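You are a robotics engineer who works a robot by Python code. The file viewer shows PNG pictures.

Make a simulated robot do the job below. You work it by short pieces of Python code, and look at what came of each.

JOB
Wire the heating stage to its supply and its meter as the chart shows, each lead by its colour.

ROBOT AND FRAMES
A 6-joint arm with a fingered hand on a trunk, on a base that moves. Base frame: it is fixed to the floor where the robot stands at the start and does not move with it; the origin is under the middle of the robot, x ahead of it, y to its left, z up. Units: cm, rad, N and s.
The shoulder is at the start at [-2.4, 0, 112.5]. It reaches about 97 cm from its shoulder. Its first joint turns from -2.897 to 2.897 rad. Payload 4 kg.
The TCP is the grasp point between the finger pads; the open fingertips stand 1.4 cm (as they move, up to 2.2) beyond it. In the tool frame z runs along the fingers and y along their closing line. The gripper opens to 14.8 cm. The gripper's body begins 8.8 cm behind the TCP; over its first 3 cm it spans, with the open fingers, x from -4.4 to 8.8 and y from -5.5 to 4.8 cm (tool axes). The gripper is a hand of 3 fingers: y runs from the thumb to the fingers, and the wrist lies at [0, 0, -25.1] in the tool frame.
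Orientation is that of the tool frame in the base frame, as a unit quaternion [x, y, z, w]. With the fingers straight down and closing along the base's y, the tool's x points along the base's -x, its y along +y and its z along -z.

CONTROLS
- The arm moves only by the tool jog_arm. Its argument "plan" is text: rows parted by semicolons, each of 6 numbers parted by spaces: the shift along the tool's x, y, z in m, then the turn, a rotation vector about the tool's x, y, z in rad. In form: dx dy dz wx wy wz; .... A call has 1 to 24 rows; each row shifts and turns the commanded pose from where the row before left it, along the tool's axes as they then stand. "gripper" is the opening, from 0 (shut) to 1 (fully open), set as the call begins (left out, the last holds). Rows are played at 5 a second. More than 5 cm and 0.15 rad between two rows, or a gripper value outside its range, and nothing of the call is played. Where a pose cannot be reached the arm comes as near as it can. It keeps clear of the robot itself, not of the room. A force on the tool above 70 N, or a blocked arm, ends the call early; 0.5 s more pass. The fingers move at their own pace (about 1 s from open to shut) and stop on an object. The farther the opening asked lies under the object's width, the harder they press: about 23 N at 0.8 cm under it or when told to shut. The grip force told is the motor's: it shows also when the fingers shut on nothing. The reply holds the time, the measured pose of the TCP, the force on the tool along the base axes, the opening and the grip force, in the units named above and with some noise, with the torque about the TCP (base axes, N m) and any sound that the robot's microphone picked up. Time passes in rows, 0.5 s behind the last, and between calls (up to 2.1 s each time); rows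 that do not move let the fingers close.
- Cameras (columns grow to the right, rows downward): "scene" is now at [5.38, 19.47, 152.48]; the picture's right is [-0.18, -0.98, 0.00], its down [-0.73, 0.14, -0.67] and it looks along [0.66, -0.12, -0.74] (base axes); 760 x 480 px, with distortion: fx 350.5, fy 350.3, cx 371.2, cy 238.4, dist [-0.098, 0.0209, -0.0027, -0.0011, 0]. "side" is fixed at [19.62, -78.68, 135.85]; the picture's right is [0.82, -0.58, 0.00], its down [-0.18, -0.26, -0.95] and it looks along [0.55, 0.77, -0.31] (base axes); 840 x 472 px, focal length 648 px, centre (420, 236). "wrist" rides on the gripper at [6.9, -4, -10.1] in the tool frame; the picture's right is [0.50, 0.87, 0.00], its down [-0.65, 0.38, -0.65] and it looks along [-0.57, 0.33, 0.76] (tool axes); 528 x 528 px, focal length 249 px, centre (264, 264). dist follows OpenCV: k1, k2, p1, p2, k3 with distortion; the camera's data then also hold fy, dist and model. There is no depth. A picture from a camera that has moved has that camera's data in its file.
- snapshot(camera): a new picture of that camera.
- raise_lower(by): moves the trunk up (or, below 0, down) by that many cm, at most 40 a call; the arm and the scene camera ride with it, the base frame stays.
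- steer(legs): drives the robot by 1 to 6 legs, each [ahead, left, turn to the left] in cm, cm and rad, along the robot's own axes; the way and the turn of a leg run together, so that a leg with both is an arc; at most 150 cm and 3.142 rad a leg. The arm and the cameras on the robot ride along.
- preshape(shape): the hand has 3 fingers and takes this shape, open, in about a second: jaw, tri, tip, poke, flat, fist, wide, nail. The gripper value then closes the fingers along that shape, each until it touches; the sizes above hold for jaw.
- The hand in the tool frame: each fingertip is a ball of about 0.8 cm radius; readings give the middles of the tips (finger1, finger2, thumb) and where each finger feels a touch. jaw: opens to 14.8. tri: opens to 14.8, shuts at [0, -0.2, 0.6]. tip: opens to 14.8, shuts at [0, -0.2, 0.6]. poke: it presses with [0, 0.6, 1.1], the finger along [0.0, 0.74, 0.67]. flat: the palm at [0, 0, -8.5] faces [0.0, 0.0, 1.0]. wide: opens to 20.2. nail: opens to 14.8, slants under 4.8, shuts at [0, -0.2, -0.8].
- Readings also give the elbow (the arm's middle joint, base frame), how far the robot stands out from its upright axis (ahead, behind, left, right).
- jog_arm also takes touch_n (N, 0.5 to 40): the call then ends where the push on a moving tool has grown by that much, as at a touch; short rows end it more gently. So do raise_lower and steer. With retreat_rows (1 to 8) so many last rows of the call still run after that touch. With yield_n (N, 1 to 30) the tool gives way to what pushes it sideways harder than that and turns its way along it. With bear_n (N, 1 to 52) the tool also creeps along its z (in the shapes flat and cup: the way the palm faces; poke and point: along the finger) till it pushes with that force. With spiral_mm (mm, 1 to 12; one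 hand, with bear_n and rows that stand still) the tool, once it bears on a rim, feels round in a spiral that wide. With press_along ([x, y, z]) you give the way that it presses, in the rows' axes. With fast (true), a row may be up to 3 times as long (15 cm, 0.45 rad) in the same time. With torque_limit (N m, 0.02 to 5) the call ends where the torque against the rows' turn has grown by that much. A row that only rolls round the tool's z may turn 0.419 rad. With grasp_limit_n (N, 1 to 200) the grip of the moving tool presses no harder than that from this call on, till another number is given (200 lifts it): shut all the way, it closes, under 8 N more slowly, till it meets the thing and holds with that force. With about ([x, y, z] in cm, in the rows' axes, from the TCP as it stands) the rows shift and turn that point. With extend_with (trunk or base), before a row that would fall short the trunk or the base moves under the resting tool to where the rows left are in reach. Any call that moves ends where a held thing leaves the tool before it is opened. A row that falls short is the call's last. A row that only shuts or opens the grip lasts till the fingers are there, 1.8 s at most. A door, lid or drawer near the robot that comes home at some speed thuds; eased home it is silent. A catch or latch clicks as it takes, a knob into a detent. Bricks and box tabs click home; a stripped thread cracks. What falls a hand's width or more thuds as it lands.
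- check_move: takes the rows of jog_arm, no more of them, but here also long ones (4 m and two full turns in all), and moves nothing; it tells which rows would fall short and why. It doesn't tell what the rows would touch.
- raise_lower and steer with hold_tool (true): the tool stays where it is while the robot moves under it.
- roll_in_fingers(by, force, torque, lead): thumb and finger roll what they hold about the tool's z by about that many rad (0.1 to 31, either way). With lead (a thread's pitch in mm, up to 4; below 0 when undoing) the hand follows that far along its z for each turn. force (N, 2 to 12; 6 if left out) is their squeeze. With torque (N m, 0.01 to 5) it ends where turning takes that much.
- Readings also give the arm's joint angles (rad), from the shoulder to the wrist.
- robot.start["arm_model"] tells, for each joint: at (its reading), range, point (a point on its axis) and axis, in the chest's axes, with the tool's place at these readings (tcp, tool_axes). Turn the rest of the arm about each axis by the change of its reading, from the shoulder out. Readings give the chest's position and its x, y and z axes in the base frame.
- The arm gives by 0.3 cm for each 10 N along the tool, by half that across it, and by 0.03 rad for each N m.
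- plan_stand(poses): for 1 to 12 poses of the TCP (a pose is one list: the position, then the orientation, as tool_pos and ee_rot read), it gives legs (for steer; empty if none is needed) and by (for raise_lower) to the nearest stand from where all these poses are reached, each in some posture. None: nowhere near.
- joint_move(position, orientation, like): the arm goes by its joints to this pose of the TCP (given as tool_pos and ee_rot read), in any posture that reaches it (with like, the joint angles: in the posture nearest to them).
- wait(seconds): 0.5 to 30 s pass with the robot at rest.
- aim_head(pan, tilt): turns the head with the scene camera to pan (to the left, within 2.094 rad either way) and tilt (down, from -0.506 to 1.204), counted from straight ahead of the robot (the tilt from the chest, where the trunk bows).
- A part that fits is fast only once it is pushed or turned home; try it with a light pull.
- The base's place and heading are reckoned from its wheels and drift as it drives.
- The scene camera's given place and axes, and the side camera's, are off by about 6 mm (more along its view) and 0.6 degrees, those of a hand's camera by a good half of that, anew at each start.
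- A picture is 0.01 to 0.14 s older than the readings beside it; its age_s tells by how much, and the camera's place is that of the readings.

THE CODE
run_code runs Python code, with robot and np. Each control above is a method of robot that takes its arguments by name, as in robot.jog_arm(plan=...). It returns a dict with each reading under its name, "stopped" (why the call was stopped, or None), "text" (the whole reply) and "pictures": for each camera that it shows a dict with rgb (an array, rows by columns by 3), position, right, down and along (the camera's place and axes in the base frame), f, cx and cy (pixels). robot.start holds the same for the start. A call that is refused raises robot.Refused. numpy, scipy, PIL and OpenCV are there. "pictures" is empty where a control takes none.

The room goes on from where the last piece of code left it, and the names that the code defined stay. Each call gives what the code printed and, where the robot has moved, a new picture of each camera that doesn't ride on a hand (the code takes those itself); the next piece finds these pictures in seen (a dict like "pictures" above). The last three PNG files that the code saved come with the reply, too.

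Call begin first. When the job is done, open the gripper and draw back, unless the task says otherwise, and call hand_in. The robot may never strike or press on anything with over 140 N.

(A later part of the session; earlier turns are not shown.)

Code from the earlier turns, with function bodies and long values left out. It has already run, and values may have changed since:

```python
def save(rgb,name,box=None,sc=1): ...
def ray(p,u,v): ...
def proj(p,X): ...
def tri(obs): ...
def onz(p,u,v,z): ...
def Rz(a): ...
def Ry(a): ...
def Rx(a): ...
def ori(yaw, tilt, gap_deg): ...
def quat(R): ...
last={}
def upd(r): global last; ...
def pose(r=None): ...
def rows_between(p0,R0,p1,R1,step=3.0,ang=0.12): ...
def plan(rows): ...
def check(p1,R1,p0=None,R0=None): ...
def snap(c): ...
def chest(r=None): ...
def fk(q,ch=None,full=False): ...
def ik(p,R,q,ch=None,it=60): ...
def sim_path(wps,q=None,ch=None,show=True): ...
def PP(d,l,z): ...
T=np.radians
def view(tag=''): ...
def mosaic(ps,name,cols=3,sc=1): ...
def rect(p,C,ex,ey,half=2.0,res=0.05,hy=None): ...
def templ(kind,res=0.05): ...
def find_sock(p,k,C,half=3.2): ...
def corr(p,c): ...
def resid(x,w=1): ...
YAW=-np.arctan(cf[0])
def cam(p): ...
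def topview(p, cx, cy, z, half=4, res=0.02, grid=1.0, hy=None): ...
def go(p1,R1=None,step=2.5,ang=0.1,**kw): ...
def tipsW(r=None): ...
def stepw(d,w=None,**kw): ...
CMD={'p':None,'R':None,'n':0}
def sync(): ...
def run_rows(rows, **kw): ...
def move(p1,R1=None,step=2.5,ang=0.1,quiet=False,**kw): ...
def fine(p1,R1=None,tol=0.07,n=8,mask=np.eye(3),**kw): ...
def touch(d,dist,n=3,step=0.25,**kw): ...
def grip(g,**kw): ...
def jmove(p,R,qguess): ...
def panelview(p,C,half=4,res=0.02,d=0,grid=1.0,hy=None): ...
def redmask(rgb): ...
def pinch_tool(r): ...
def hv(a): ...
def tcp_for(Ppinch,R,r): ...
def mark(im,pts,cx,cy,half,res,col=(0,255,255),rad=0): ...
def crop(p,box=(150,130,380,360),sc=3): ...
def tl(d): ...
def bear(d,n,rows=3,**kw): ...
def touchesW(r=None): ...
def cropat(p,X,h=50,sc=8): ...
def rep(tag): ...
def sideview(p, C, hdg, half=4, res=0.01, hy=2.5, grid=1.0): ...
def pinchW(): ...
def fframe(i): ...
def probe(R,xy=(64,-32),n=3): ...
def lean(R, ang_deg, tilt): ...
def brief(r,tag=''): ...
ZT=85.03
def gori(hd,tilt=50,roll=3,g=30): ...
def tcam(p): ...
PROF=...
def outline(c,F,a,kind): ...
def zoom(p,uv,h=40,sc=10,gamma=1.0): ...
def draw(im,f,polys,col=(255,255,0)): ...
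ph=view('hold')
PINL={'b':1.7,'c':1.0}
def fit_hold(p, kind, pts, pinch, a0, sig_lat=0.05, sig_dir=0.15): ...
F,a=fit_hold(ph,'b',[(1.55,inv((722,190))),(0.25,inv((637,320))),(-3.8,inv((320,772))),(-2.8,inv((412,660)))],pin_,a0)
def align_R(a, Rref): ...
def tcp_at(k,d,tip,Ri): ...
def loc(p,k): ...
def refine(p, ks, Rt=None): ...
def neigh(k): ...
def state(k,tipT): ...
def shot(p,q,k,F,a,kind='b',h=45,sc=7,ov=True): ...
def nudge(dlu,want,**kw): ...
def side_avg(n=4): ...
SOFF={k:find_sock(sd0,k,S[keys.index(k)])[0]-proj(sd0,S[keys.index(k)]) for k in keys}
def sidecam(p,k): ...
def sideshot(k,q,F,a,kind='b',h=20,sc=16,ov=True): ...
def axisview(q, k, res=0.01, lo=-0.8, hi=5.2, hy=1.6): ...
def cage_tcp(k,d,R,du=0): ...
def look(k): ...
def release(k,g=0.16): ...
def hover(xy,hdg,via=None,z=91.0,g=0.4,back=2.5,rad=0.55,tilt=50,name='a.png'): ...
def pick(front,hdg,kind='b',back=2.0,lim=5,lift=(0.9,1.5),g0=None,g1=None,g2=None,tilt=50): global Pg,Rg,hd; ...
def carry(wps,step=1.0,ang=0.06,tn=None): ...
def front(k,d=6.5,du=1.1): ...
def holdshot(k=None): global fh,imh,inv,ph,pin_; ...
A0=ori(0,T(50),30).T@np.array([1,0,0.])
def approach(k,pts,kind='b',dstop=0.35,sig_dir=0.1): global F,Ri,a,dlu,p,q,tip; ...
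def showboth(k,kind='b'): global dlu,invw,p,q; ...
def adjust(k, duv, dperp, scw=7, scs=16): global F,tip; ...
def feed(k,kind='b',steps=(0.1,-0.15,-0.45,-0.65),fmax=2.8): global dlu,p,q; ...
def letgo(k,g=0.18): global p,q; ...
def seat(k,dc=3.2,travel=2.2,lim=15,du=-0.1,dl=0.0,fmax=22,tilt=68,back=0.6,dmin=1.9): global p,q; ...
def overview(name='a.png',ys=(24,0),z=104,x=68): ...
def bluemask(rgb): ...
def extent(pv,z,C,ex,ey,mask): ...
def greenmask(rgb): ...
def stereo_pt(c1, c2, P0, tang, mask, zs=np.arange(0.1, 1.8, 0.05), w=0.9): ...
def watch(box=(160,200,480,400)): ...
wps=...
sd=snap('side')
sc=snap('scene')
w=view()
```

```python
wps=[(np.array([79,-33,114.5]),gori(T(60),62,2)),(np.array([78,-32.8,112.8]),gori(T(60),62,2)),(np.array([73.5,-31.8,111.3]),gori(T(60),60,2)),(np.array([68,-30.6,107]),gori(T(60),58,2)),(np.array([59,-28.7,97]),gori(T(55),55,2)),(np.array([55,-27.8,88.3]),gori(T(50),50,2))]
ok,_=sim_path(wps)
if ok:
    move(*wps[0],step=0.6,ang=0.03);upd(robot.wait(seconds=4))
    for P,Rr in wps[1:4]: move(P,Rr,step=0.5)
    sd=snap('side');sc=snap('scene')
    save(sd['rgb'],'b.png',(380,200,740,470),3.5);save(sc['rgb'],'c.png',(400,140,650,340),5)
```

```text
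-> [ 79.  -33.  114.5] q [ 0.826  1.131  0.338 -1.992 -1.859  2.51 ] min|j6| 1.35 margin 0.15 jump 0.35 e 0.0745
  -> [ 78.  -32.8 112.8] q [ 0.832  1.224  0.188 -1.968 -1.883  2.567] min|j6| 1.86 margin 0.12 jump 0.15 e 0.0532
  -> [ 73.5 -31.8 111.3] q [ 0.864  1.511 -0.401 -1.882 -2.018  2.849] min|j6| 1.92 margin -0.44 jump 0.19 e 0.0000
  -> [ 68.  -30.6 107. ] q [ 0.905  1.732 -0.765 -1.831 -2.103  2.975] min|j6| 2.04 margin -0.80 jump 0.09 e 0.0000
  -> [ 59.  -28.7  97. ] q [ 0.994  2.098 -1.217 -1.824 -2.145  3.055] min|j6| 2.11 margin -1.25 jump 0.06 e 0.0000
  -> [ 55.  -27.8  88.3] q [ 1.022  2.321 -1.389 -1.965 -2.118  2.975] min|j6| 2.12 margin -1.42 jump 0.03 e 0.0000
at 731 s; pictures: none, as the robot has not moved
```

```python
wps=[(np.array([76.5,-37,114.3]),gori(T(35),60,2)),(np.array([75.6,-36.5,112.8]),gori(T(35),60,2)),(np.array([71.7,-34.3,111.3]),gori(T(38),60,2)),(np.array([66.9,-31.5,107]),gori(T(42),58,2)),(np.array([59,-27,97]),gori(T(45),55,2)),(np.array([55.5,-25,88.3]),gori(T(45),50,2))]
ok,_=sim_path(wps)
if ok:
    move(*wps[0],step=0.6,ang=0.03);upd(robot.wait(seconds=4))
    for P,Rr in wps[1:4]: move(P,Rr,step=0.5)
    sd=snap('side');sc=snap('scene')
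    save(sd['rgb'],'b.png',(380,200,740,470),3.5);save(sc['rgb'],'c.png',(400,140,650,340),5)
```

```text
-> [ 76.5 -37.  114.3] q [ 0.907  0.771  1.042 -1.961 -1.41   2.378] min|j6| 1.30 margin 0.60 jump 0.07 e 0.0000
  -> [ 75.6 -36.5 112.8] q [ 0.91   0.752  1.123 -1.951 -1.39   2.318] min|j6| 1.39 margin 0.61 jump 0.04 e 0.0000
  -> [ 71.7 -34.3 111.3] q [ 0.936  0.68   1.31  -1.959 -1.411  2.178] min|j6| 1.39 margin 0.60 jump 0.05 e 0.0000
  -> [ 66.9 -31.5 107. ] q [ 0.958  0.636  1.513 -2.007 -1.397  1.996] min|j6| 1.40 margin 0.60 jump 0.04 e 0.0000
  -> [ 59. -27.  97.] q [ 0.997  0.651  1.833 -2.029 -1.27   1.661] min|j6| 1.27 margin 0.62 jump 0.04 e 0.0000
  -> [ 55.5 -25.   88.3] q [ 0.992  0.75   1.948 -1.993 -1.099  1.47 ] min|j6| 1.10 margin 0.62 jump 0.03 e 0.0000
err 0.09/0.006 p [76.47, -36.92, 114.32] F [-0.4, 0.5, -0.7] op 0.1 ff 3.6  
err 0.15/0.003 p [75.55, -36.5, 112.94] F [-0.6, 0.0, -0.8] op 0.1 ff 3.5  
err 0.14/0.004 p [71.67, -34.17, 111.33] F [-0.1, 0.8, -0.5] op 0.1 ff 3.7  
err 0.10/0.006 p [66.87, -31.59, 107.01] F [-0.5, 1.0, -0.5] op 0.09 ff 3.4
at 749 s; pictures: scene, side, b.png, c.png
```

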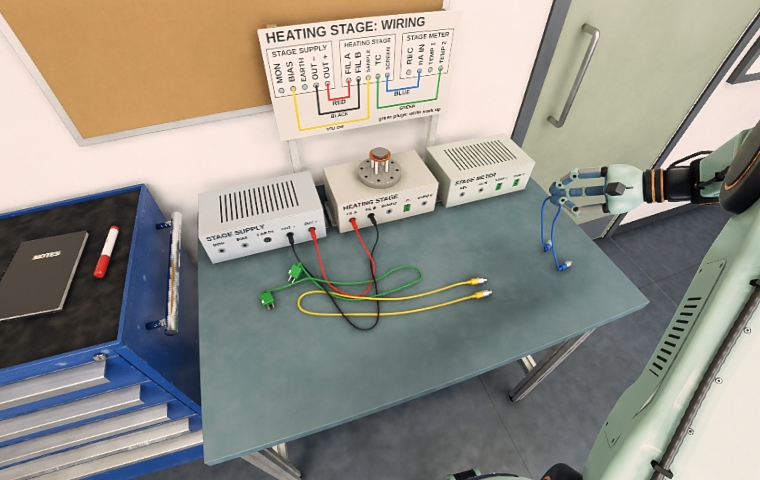

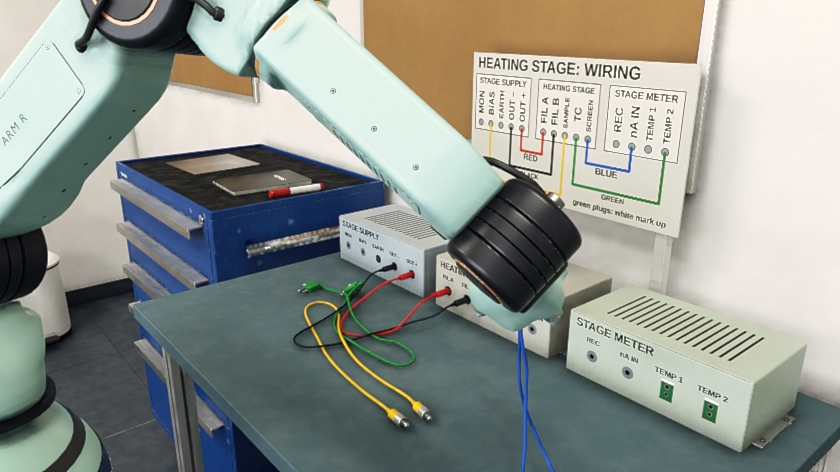

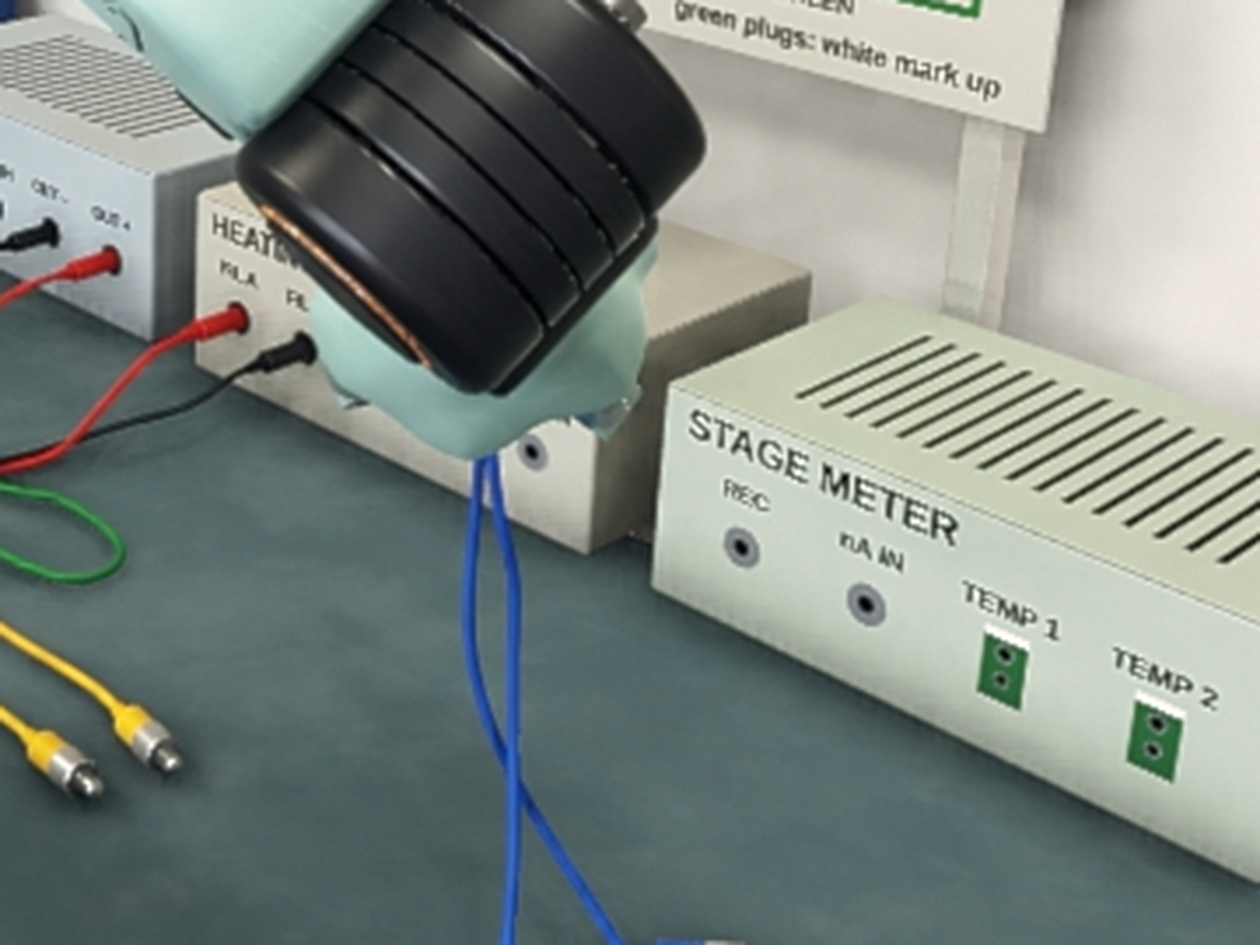

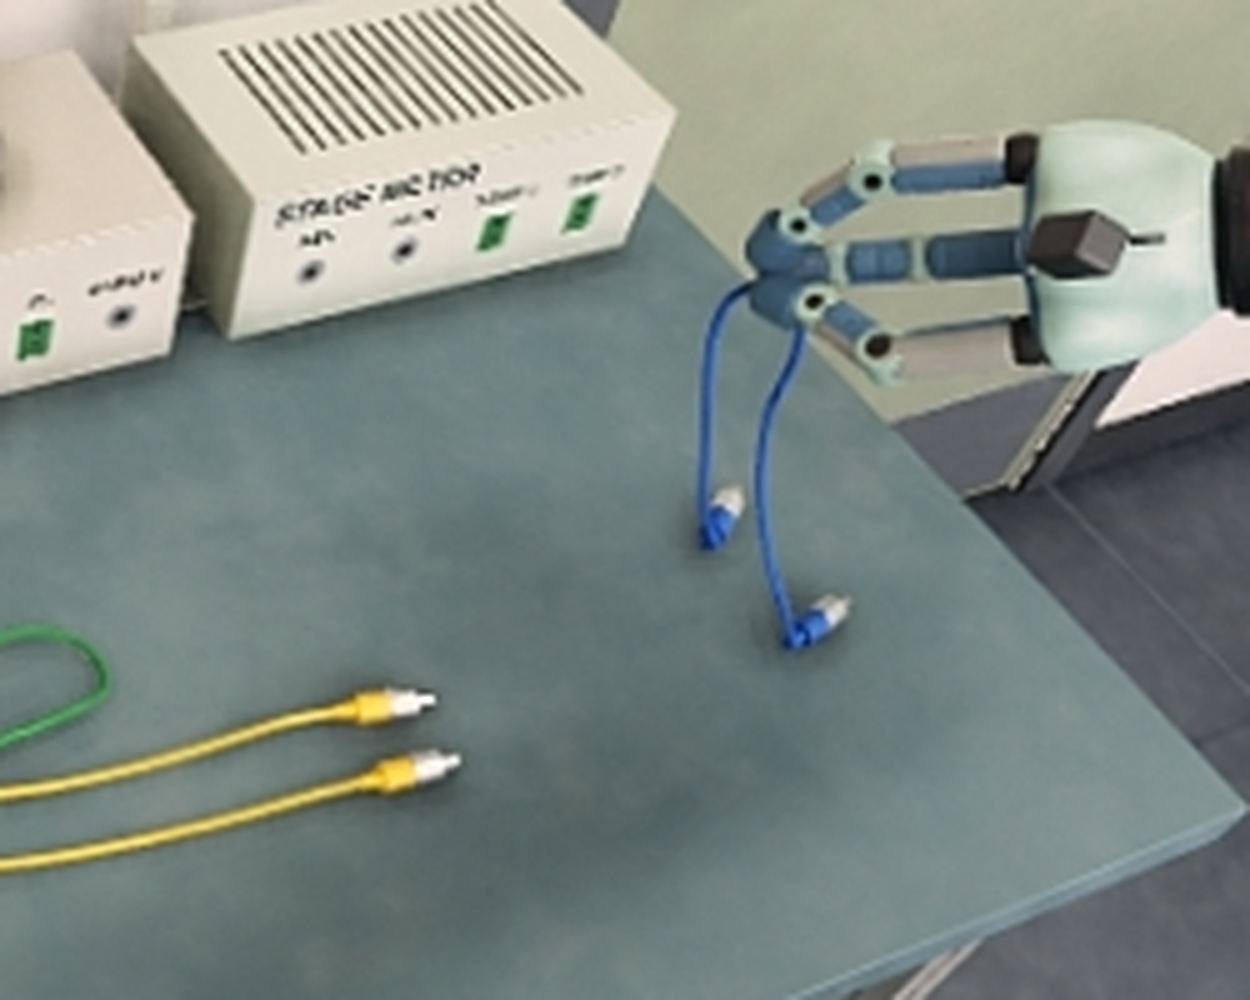

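```python
wps=[(np.array([67.5,-23,99]),gori(T(35),55,2)),(np.array([69,-17.5,88.0]),gori(T(25),50,2))]
carry(wps,step=0.6,ang=0.04)
grip(0.2,grasp_limit_n=200)
move(CMD['p']+np.array([0.,0,7]),step=1.0)
sc=snap('scene');save(sc['rgb'],'c.png',(400,140,650,340),5)
wps=[(np.array([67,-38,96]),gori(T(-40),48,2))]
ok,_=sim_path(wps)
if ok:
    move(*wps[0],gripper=0.7)
    w=view();save(topview(cam(w),68,-36,ZT+0.75,11,0.025,2),'a.png')
```

```text
-> [ 67.5 -23.   99. ] q [ 0.82   0.566  1.888 -1.792 -1.09   1.783] min|j6| 1.09 margin 0.65 jump 0.06 e 0.0000
  -> [ 69.  -17.5  88. ] q [ 0.642  0.687  2.054 -1.354 -0.849  1.493] min|j6| 0.85 margin 0.51 jump 0.06 e 0.0000
err 0.11/0.005 p [67.39, -23.01, 99.01] F [0.4, 0.8, -0.3] op 0.09 ff 3.7  
err 0.14/0.005 p [68.88, -17.57, 88.03] F [-0.8, 0.5, -0.1] op 0.09 ff 3.6  
grip p [68.9, -17.58, 88.04] F [-0.7, -0.4, -0.1] op 2.82 ff 0.0  {'mean force': [-0.02, -0.35, -0.18]}
   tips [[1.98, 1.1, 0.66], [-2.01, 1.12, 0.63], [-0.03, -2.21, 0.64]]
err 0.28/0.005 p [68.79, -17.52, 94.79] F [0.1, -1.3, -0.1] op 2.84 ff 0.0  
  -> [ 67. -38.  96.] q [ 0.657  0.486  2.061 -0.127 -0.353  1.283] min|j6| 0.35 margin 0.41 jump 0.13 e 0.0000
err 0.24/0.006 p [67.2, -37.91, 95.91] F [0.5, -0.3, -0.2] op 10.05 ff 0.0
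at 765 s; pictures: scene, side, c.png, a.png
```

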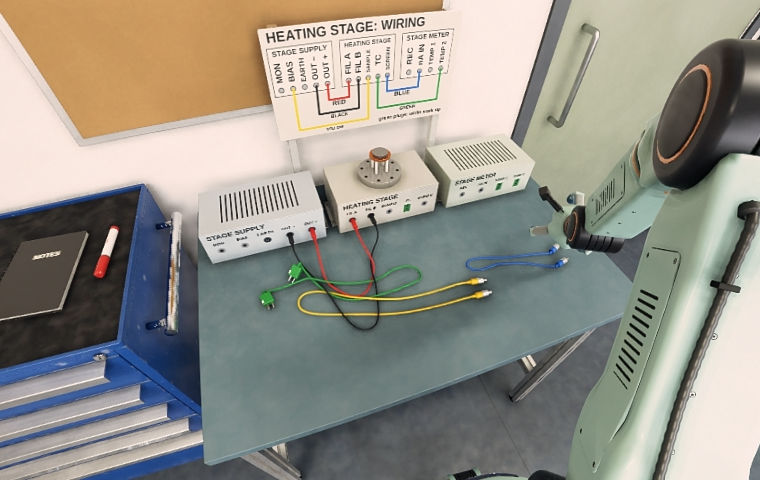

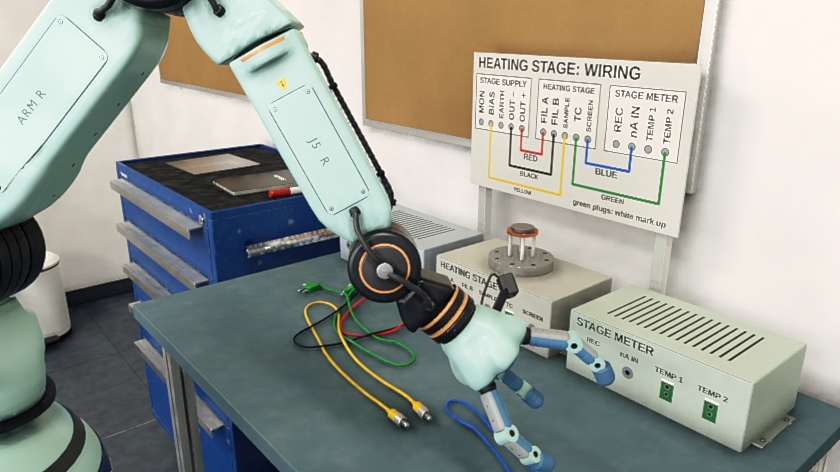

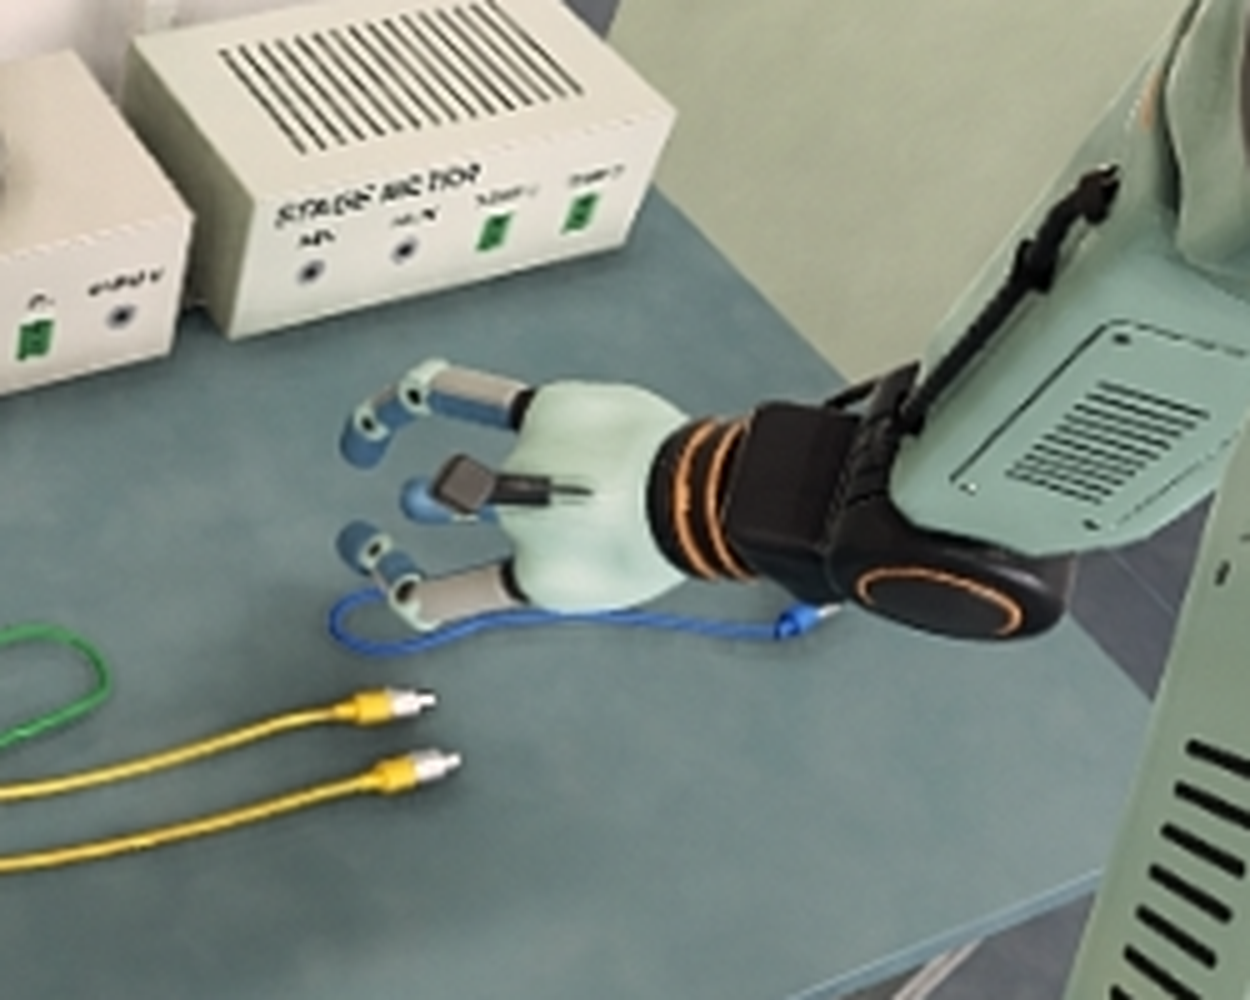

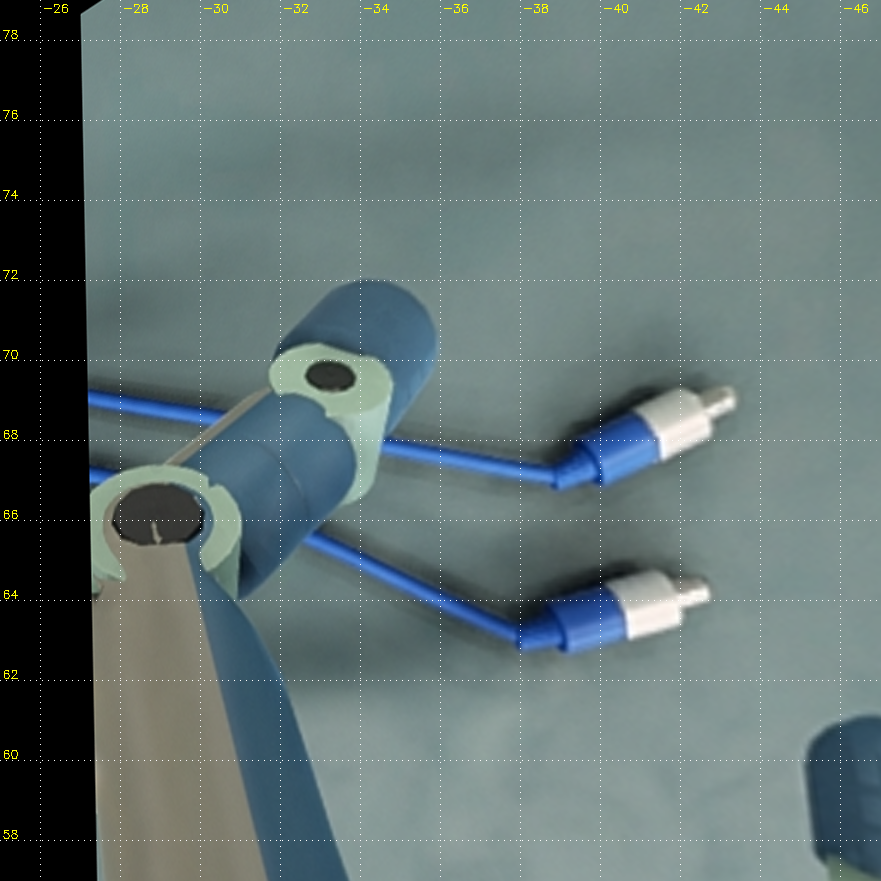

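```python
print(PROF,PINL,A0); print(SOFF)
c=hover((68.3,-41.3),-66,z=92.0,back=2,rad=0.75)
```

```text
{'b': [[(0, 0.2), (1.45, 0.2), (1.62, 0.14), (1.7, 0.05)], [(-2.8, 0.54), (0, 0.54)], [(-3.8, 0.27), (-2.8, 0.37)]], 'c': [[(0, 0.35), (0.9, 0.35), (1.0, 0.25)], [(-1.35, 0.75), (0, 0.75)], [(-3.0, 0.73), (-1.35, 0.73)], [(-4.0, 0.3), (-3.0, 0.42)]]} {'b': 1.7, 'c': 1.0} [0.557 0.321 0.766]
{'MON': array([-2.372, -1.572]), 'BIAS': array([-2.353, -1.51 ]), 'EARTH': array([-2.352, -1.502]), 'OUT-': array([-2.421, -1.407]), 'OUT+': array([-2.37 , -1.485]), 'FILA': array([-2.079, -1.252]), 'FILB': array([-2.279, -1.395]), 'SAMPLE': array([-2.286, -1.263]), 'TC': array([-2.388, -1.283]), 'SCREEN': array([-2.49 , -1.302]), 'REC': array([-2.202, -0.936]), 'nA': array([-2.319, -0.923]), 'T1': array([-2.369, -0.823]), 'T2': array([-2.369, -0.823])}
  -> [ 67.487 -39.473  96.   ] q [ 0.499  0.541  1.946  1.114 -0.461  0.519] min|j6| 0.35 margin 0.51 jump 0.17 e 0.0000
  -> [ 67.487 -39.473  92.   ] q [ 0.493  0.629  1.939  0.987 -0.504  0.667] min|j6| 0.48 margin 0.62 jump 0.05 e 0.0000
 p [67.5, -39.33, 91.89] F [0.1, 0.5, -0.7] op 5.79 ff 0.0
at 767 s; pictures: scene, side, a.png
```

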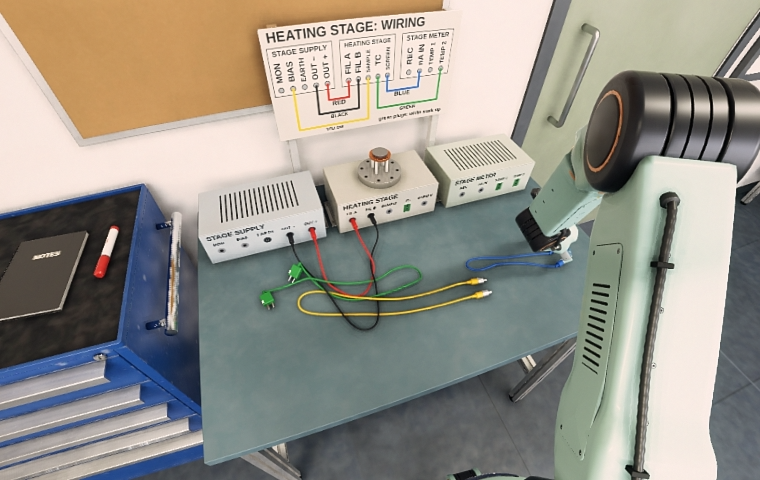

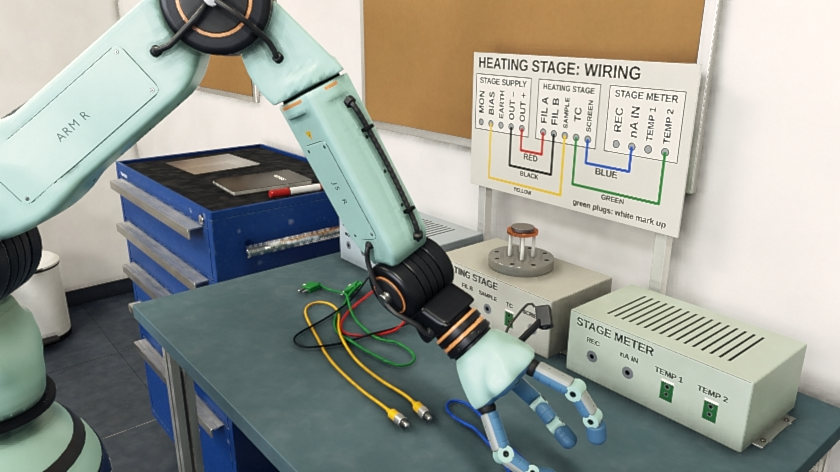

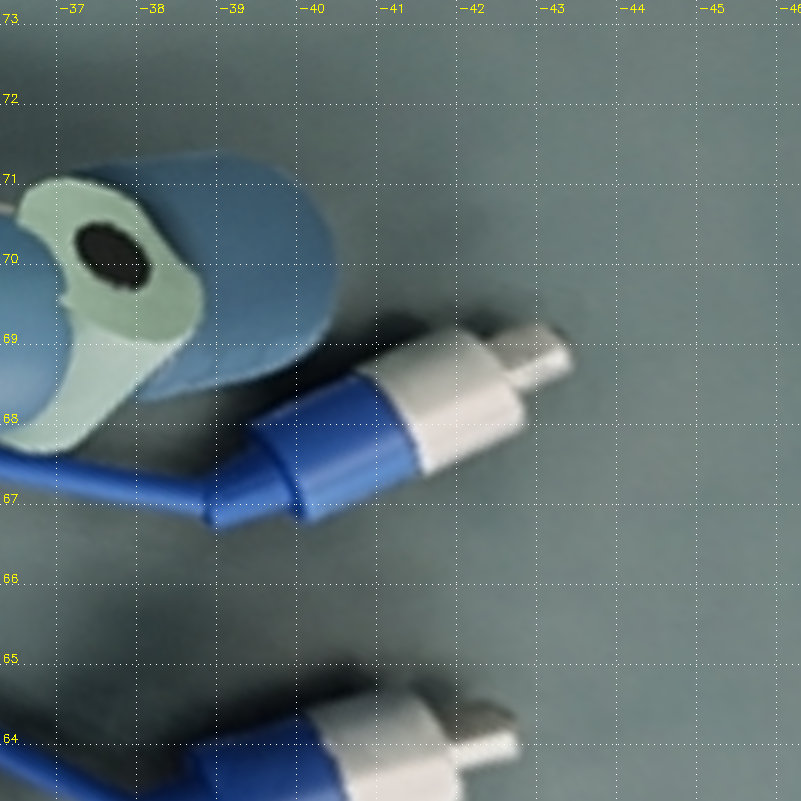

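```python
PROF['c']=[[(0,0.33),(0.85,0.33),(1.0,0.22)],[(-1.35,0.70),(0,0.70)],[(-3.0,0.66),(-1.35,0.66)],[(-3.9,0.27),(-3.0,0.42)]]
F0=np.array([68.58,-42.45,ZT+0.7]);a0=hv(T(-65.6))
im,f,inv_=zoom(c,proj(c,F0-a0*1.5),h=50,sc=9,gamma=0.8);draw(im,f,outline(c,F0,a0,'c'));save(im,'a.png')
pick((68.58,-42.45),-65.6,kind='c',back=2.1,g0=0.19,g1=0.15,g2=0.075)
```

```text
err 0.51/0.003 p [67.8, -40.71, 88.19] F [0.2, -0.4, 2.1] op 2.81 ff 0.1 STOP:stopped in row 3: the force on the tool changed by as much as was asked {'touch': [None, [-3.8, 1.9, -0.41], None]}
down z 88.12 op 2.89 ff 0.2 F [0.62, 0.02, 3.26] 
    tips [[1.86, 1.09, 0.52], [-1.96, 1.06, 0.59], [0.04, -2.23, 0.59]] 
    touch [None, [-3.96, 1.83, -0.4], None] 
    W [None, [63.79, -40.34, 86.33], None] tipz [89.432 86.781 86.983]
down z 87.31 op 2.21 ff 0.0 F [0.05, -0.34, -0.02] 
    tips [[1.62, 0.92, 0.6], [-1.76, 1.06, 0.58], [0.02, -1.87, 0.57]] 
    touch None 
    W [None, None, None] tipz [88.349 86.111 86.301]
closed z 86.91 op 1.11 ff 0.0 F [-0.27, -0.61, 4.06] 
    tips [[1.21, 0.76, 0.64], [-1.25, 0.79, 0.58], [-0.11, -1.39, 0.63]] 
    touch [None, [-0.92, 0.18, 0.62], [-0.3, -0.91, 0.66]] 
    W [None, [67.19, -40.82, 85.95], [68.34, -40.32, 85.96]] tipz [87.594 85.961 85.944]
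lift z 87.63 op 1.21 ff 0.0 F [-0.05, -0.19, -0.26] 
    tips [[1.21, 0.76, 0.64], [-1.21, 0.76, 0.58], [-0.02, -1.4, 0.6]] 
    touch [None, [-1.0, 0.08, 0.85], [-0.42, -0.95, 0.67]] 
    W [None, [67.38, -40.92, 86.43], [68.38, -40.29, 86.58]] tipz [88.312 86.698 86.741]
lift z 89.30 op 1.12 ff 0.1 F [-0.2, -0.14, -0.07] 
    tips [[1.21, 0.76, 0.64], [-1.21, 0.76, 0.58], [-0.02, -1.4, 0.6]] 
    touch [None, [-1.05, 0.06, 0.81], [-0.44, -0.99, 0.68]] 
    W [None, [67.14, -40.96, 88.08], [68.2, -40.37, 88.22]] tipz [89.982 88.368 88.411]
at 783 s; pictures: scene, side, a.png, b.png
```

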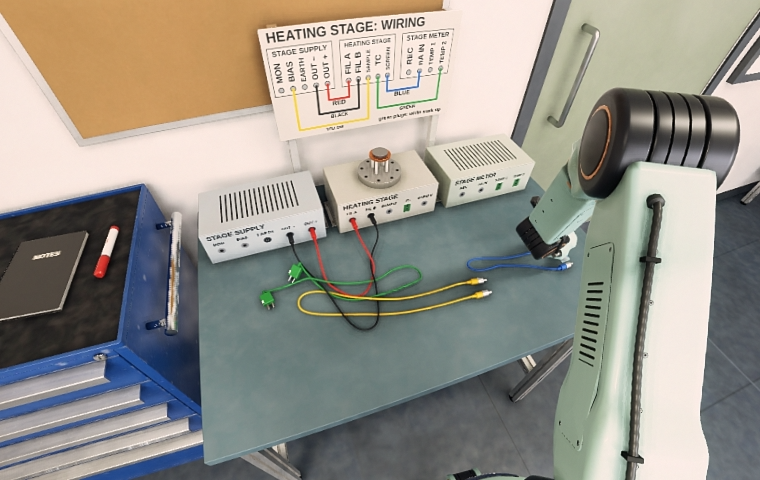

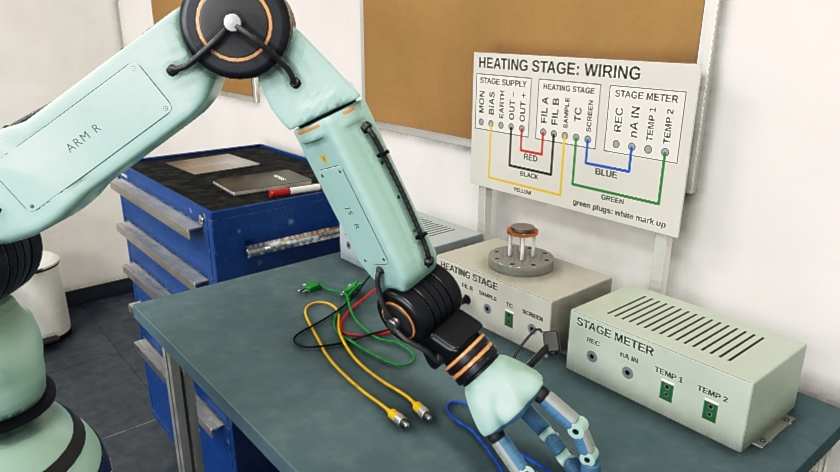

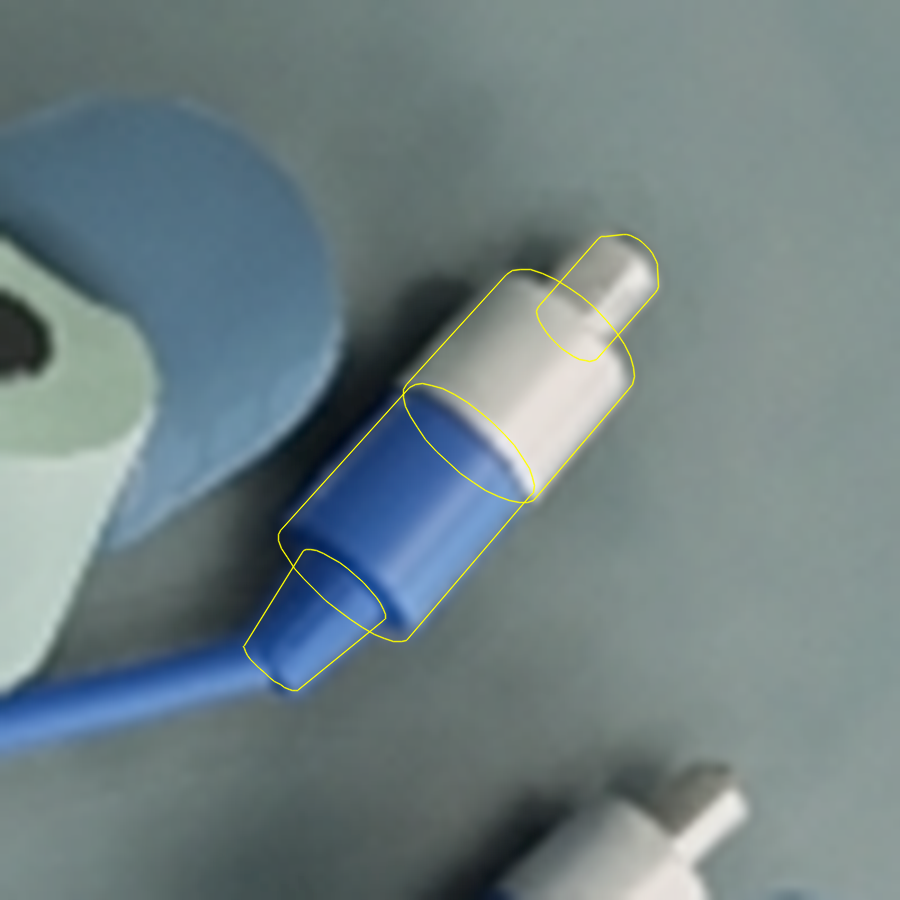

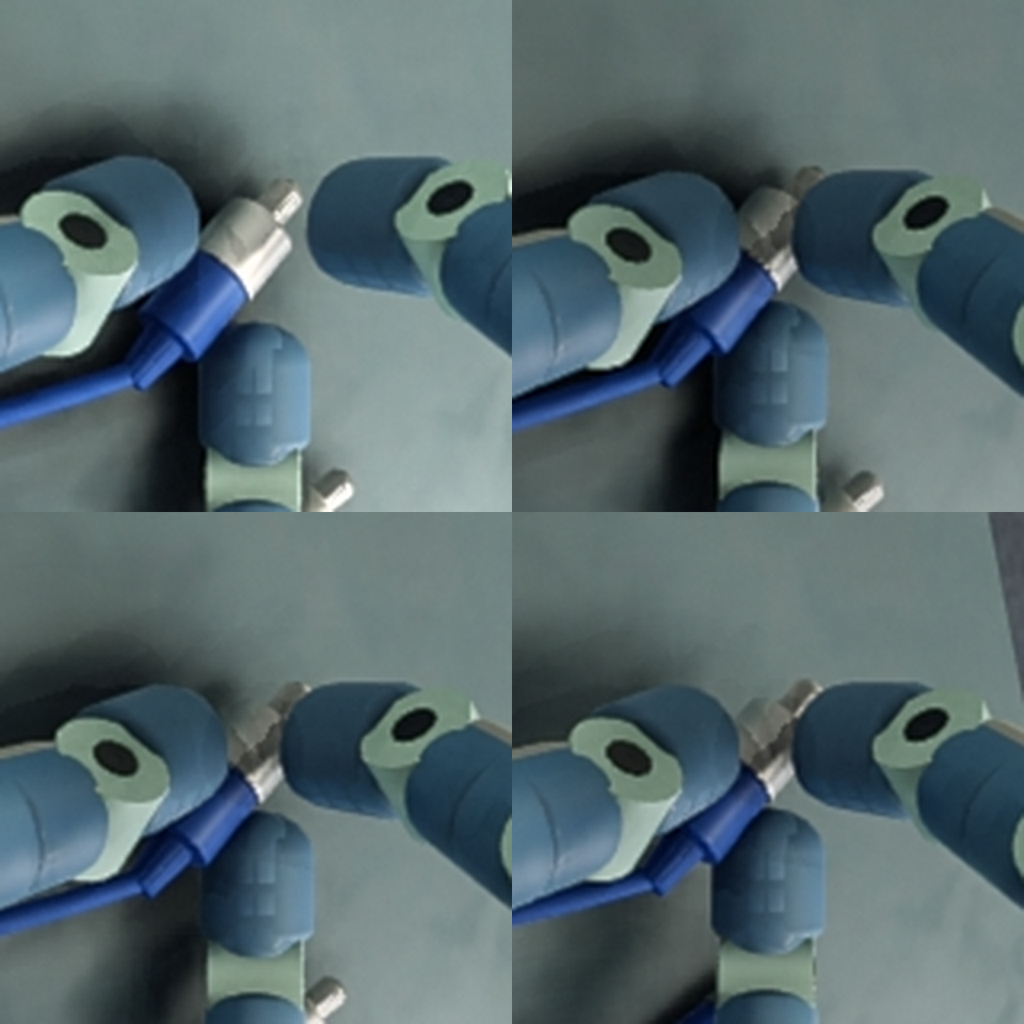

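```python
k='SCREEN'
wps=[(np.array([74,-33,90.3]),gori(T(-35),50,2)),(np.array([79,-20,90.3]),gori(T(-8),50,2)),(front(k),gori(YAW,50,2))]
carry(wps,step=0.8,ang=0.05)
holdshot()
```

```text
-> [ 74.  -33.   90.3] q [ 0.504  0.658  1.959  0.047 -0.463  1.152] min|j6| 0.46 margin 0.60 jump 0.10 e 0.0000
  -> [ 79.  -20.   90.3] q [ 0.397  0.649  1.968 -0.521 -0.52   1.41 ] min|j6| 0.47 margin 0.58 jump 0.06 e 0.0000
  -> [ 82.388 -13.209  90.103] q [ 0.319  0.68   1.887 -0.759 -0.516  1.535] min|j6| 0.52 margin 0.61 jump 0.04 e 0.0000
err 0.24/0.010 p [74.07, -33.03, 90.07] F [0.3, -0.8, -0.6] op 1.25 ff 0.2  {'touch': [None, [-1.15, 0.09, 0.69], [-0.44, -1.13, 0.73]]}
err 0.31/0.007 p [79.29, -20.04, 90.2] F [0.3, -0.1, -1.1] op 1.11 ff 0.1  {'touch': [None, [-1.09, 0.14, 0.82], [-0.42, -0.87, 0.73]]}
err 0.19/0.005 p [82.46, -13.35, 90.0] F [0.9, -1.1, -0.8] op 1.11 ff 0.1  {'touch': [None, [-1.19, 0.11, 0.86], [-0.34, -1.02, 0.72]]}
pinch [-0.727 -0.428  0.81 ] ff 0.1 [None, [-0.94, 0.07, 0.82], [-0.34, -0.93, 0.74]]
at 795 s; pictures: scene, side, b.png
```

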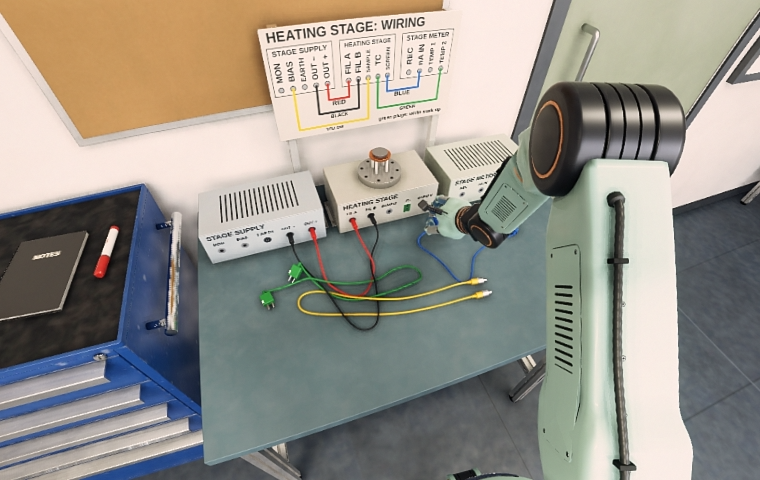

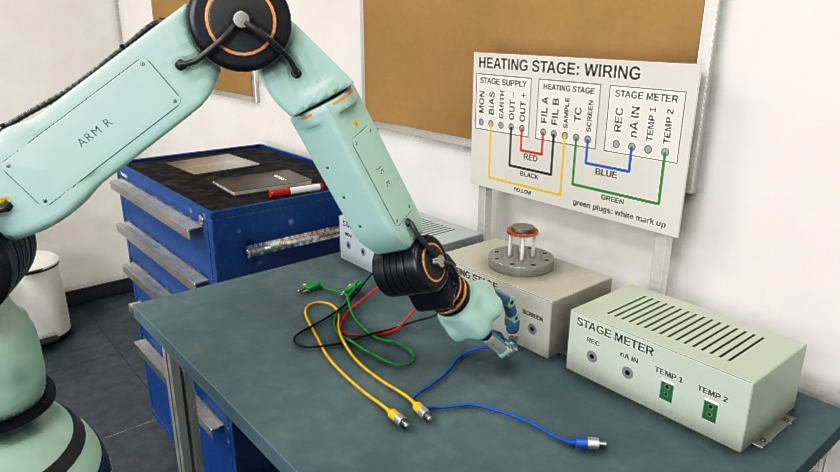

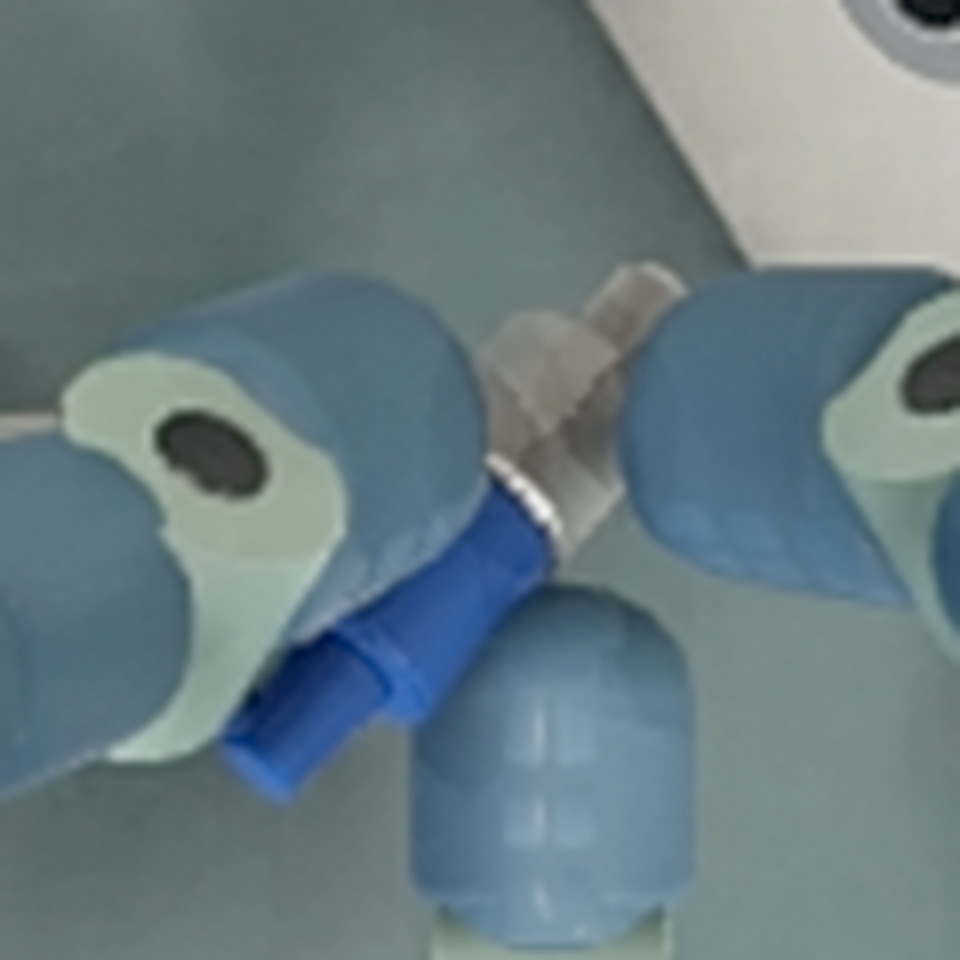

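```python
approach(k,[(0.9,(655,298)),(-3.9,(262,765))],'c',dstop=0.5)
im,f,inv_=zoom(ph,(250,240),h=60,sc=8,gamma=0.7)
im=im.copy();draw(im,f,outline(tcam(ph),F,a,'c'));save(im,'b.png')
```

```text
fit F [0.175 0.154 2.373] a [0.509 0.337 0.792] yaw/pitch dev deg [2.153 2.437] pinch s -1.89 res [ 0.1  0.   0.1  0.1  0.3 -0.7  0.4  0.1]
  -> [ 83.866 -13.127  90.268] q [ 0.316  0.707  1.852 -0.739 -0.549  1.471] min|j6| 0.53 margin 0.70 jump 0.04 e 0.0000
err 0.09/0.005 p [83.87, -13.22, 90.26] F [-0.2, 0.2, -0.8] op 1.14 ff 0.0  {'touch': [None, [-1.1, 0.09, 0.7], [-0.43, -0.96, 0.77]]}
tip d,l,u [ 1.954 -0.045 -0.051] socks ['TC', 'SCREEN'] F [0.06, 0.11, -0.33] ff 0.0 touch [None, [-1.04, 0.1, 0.86], [-0.38, -1.09, 0.72]]
tip d,l,u [ 0.857  0.008 -0.027] socks ['TC'] F [0.25, -0.05, -0.51] ff 0.2 touch [None, [-1.07, 0.05, 0.69], [-0.55, -1.02, 0.73]]
tip d,l,u [ 0.509  0.069 -0.05 ] socks ['TC'] F [0.0, 0.19, -0.11] ff 0.0 touch [None, [-1.03, 0.09, 0.74], [-0.43, -0.91, 0.66]]
at 800 s; pictures: scene, side, a.png, b.png
```

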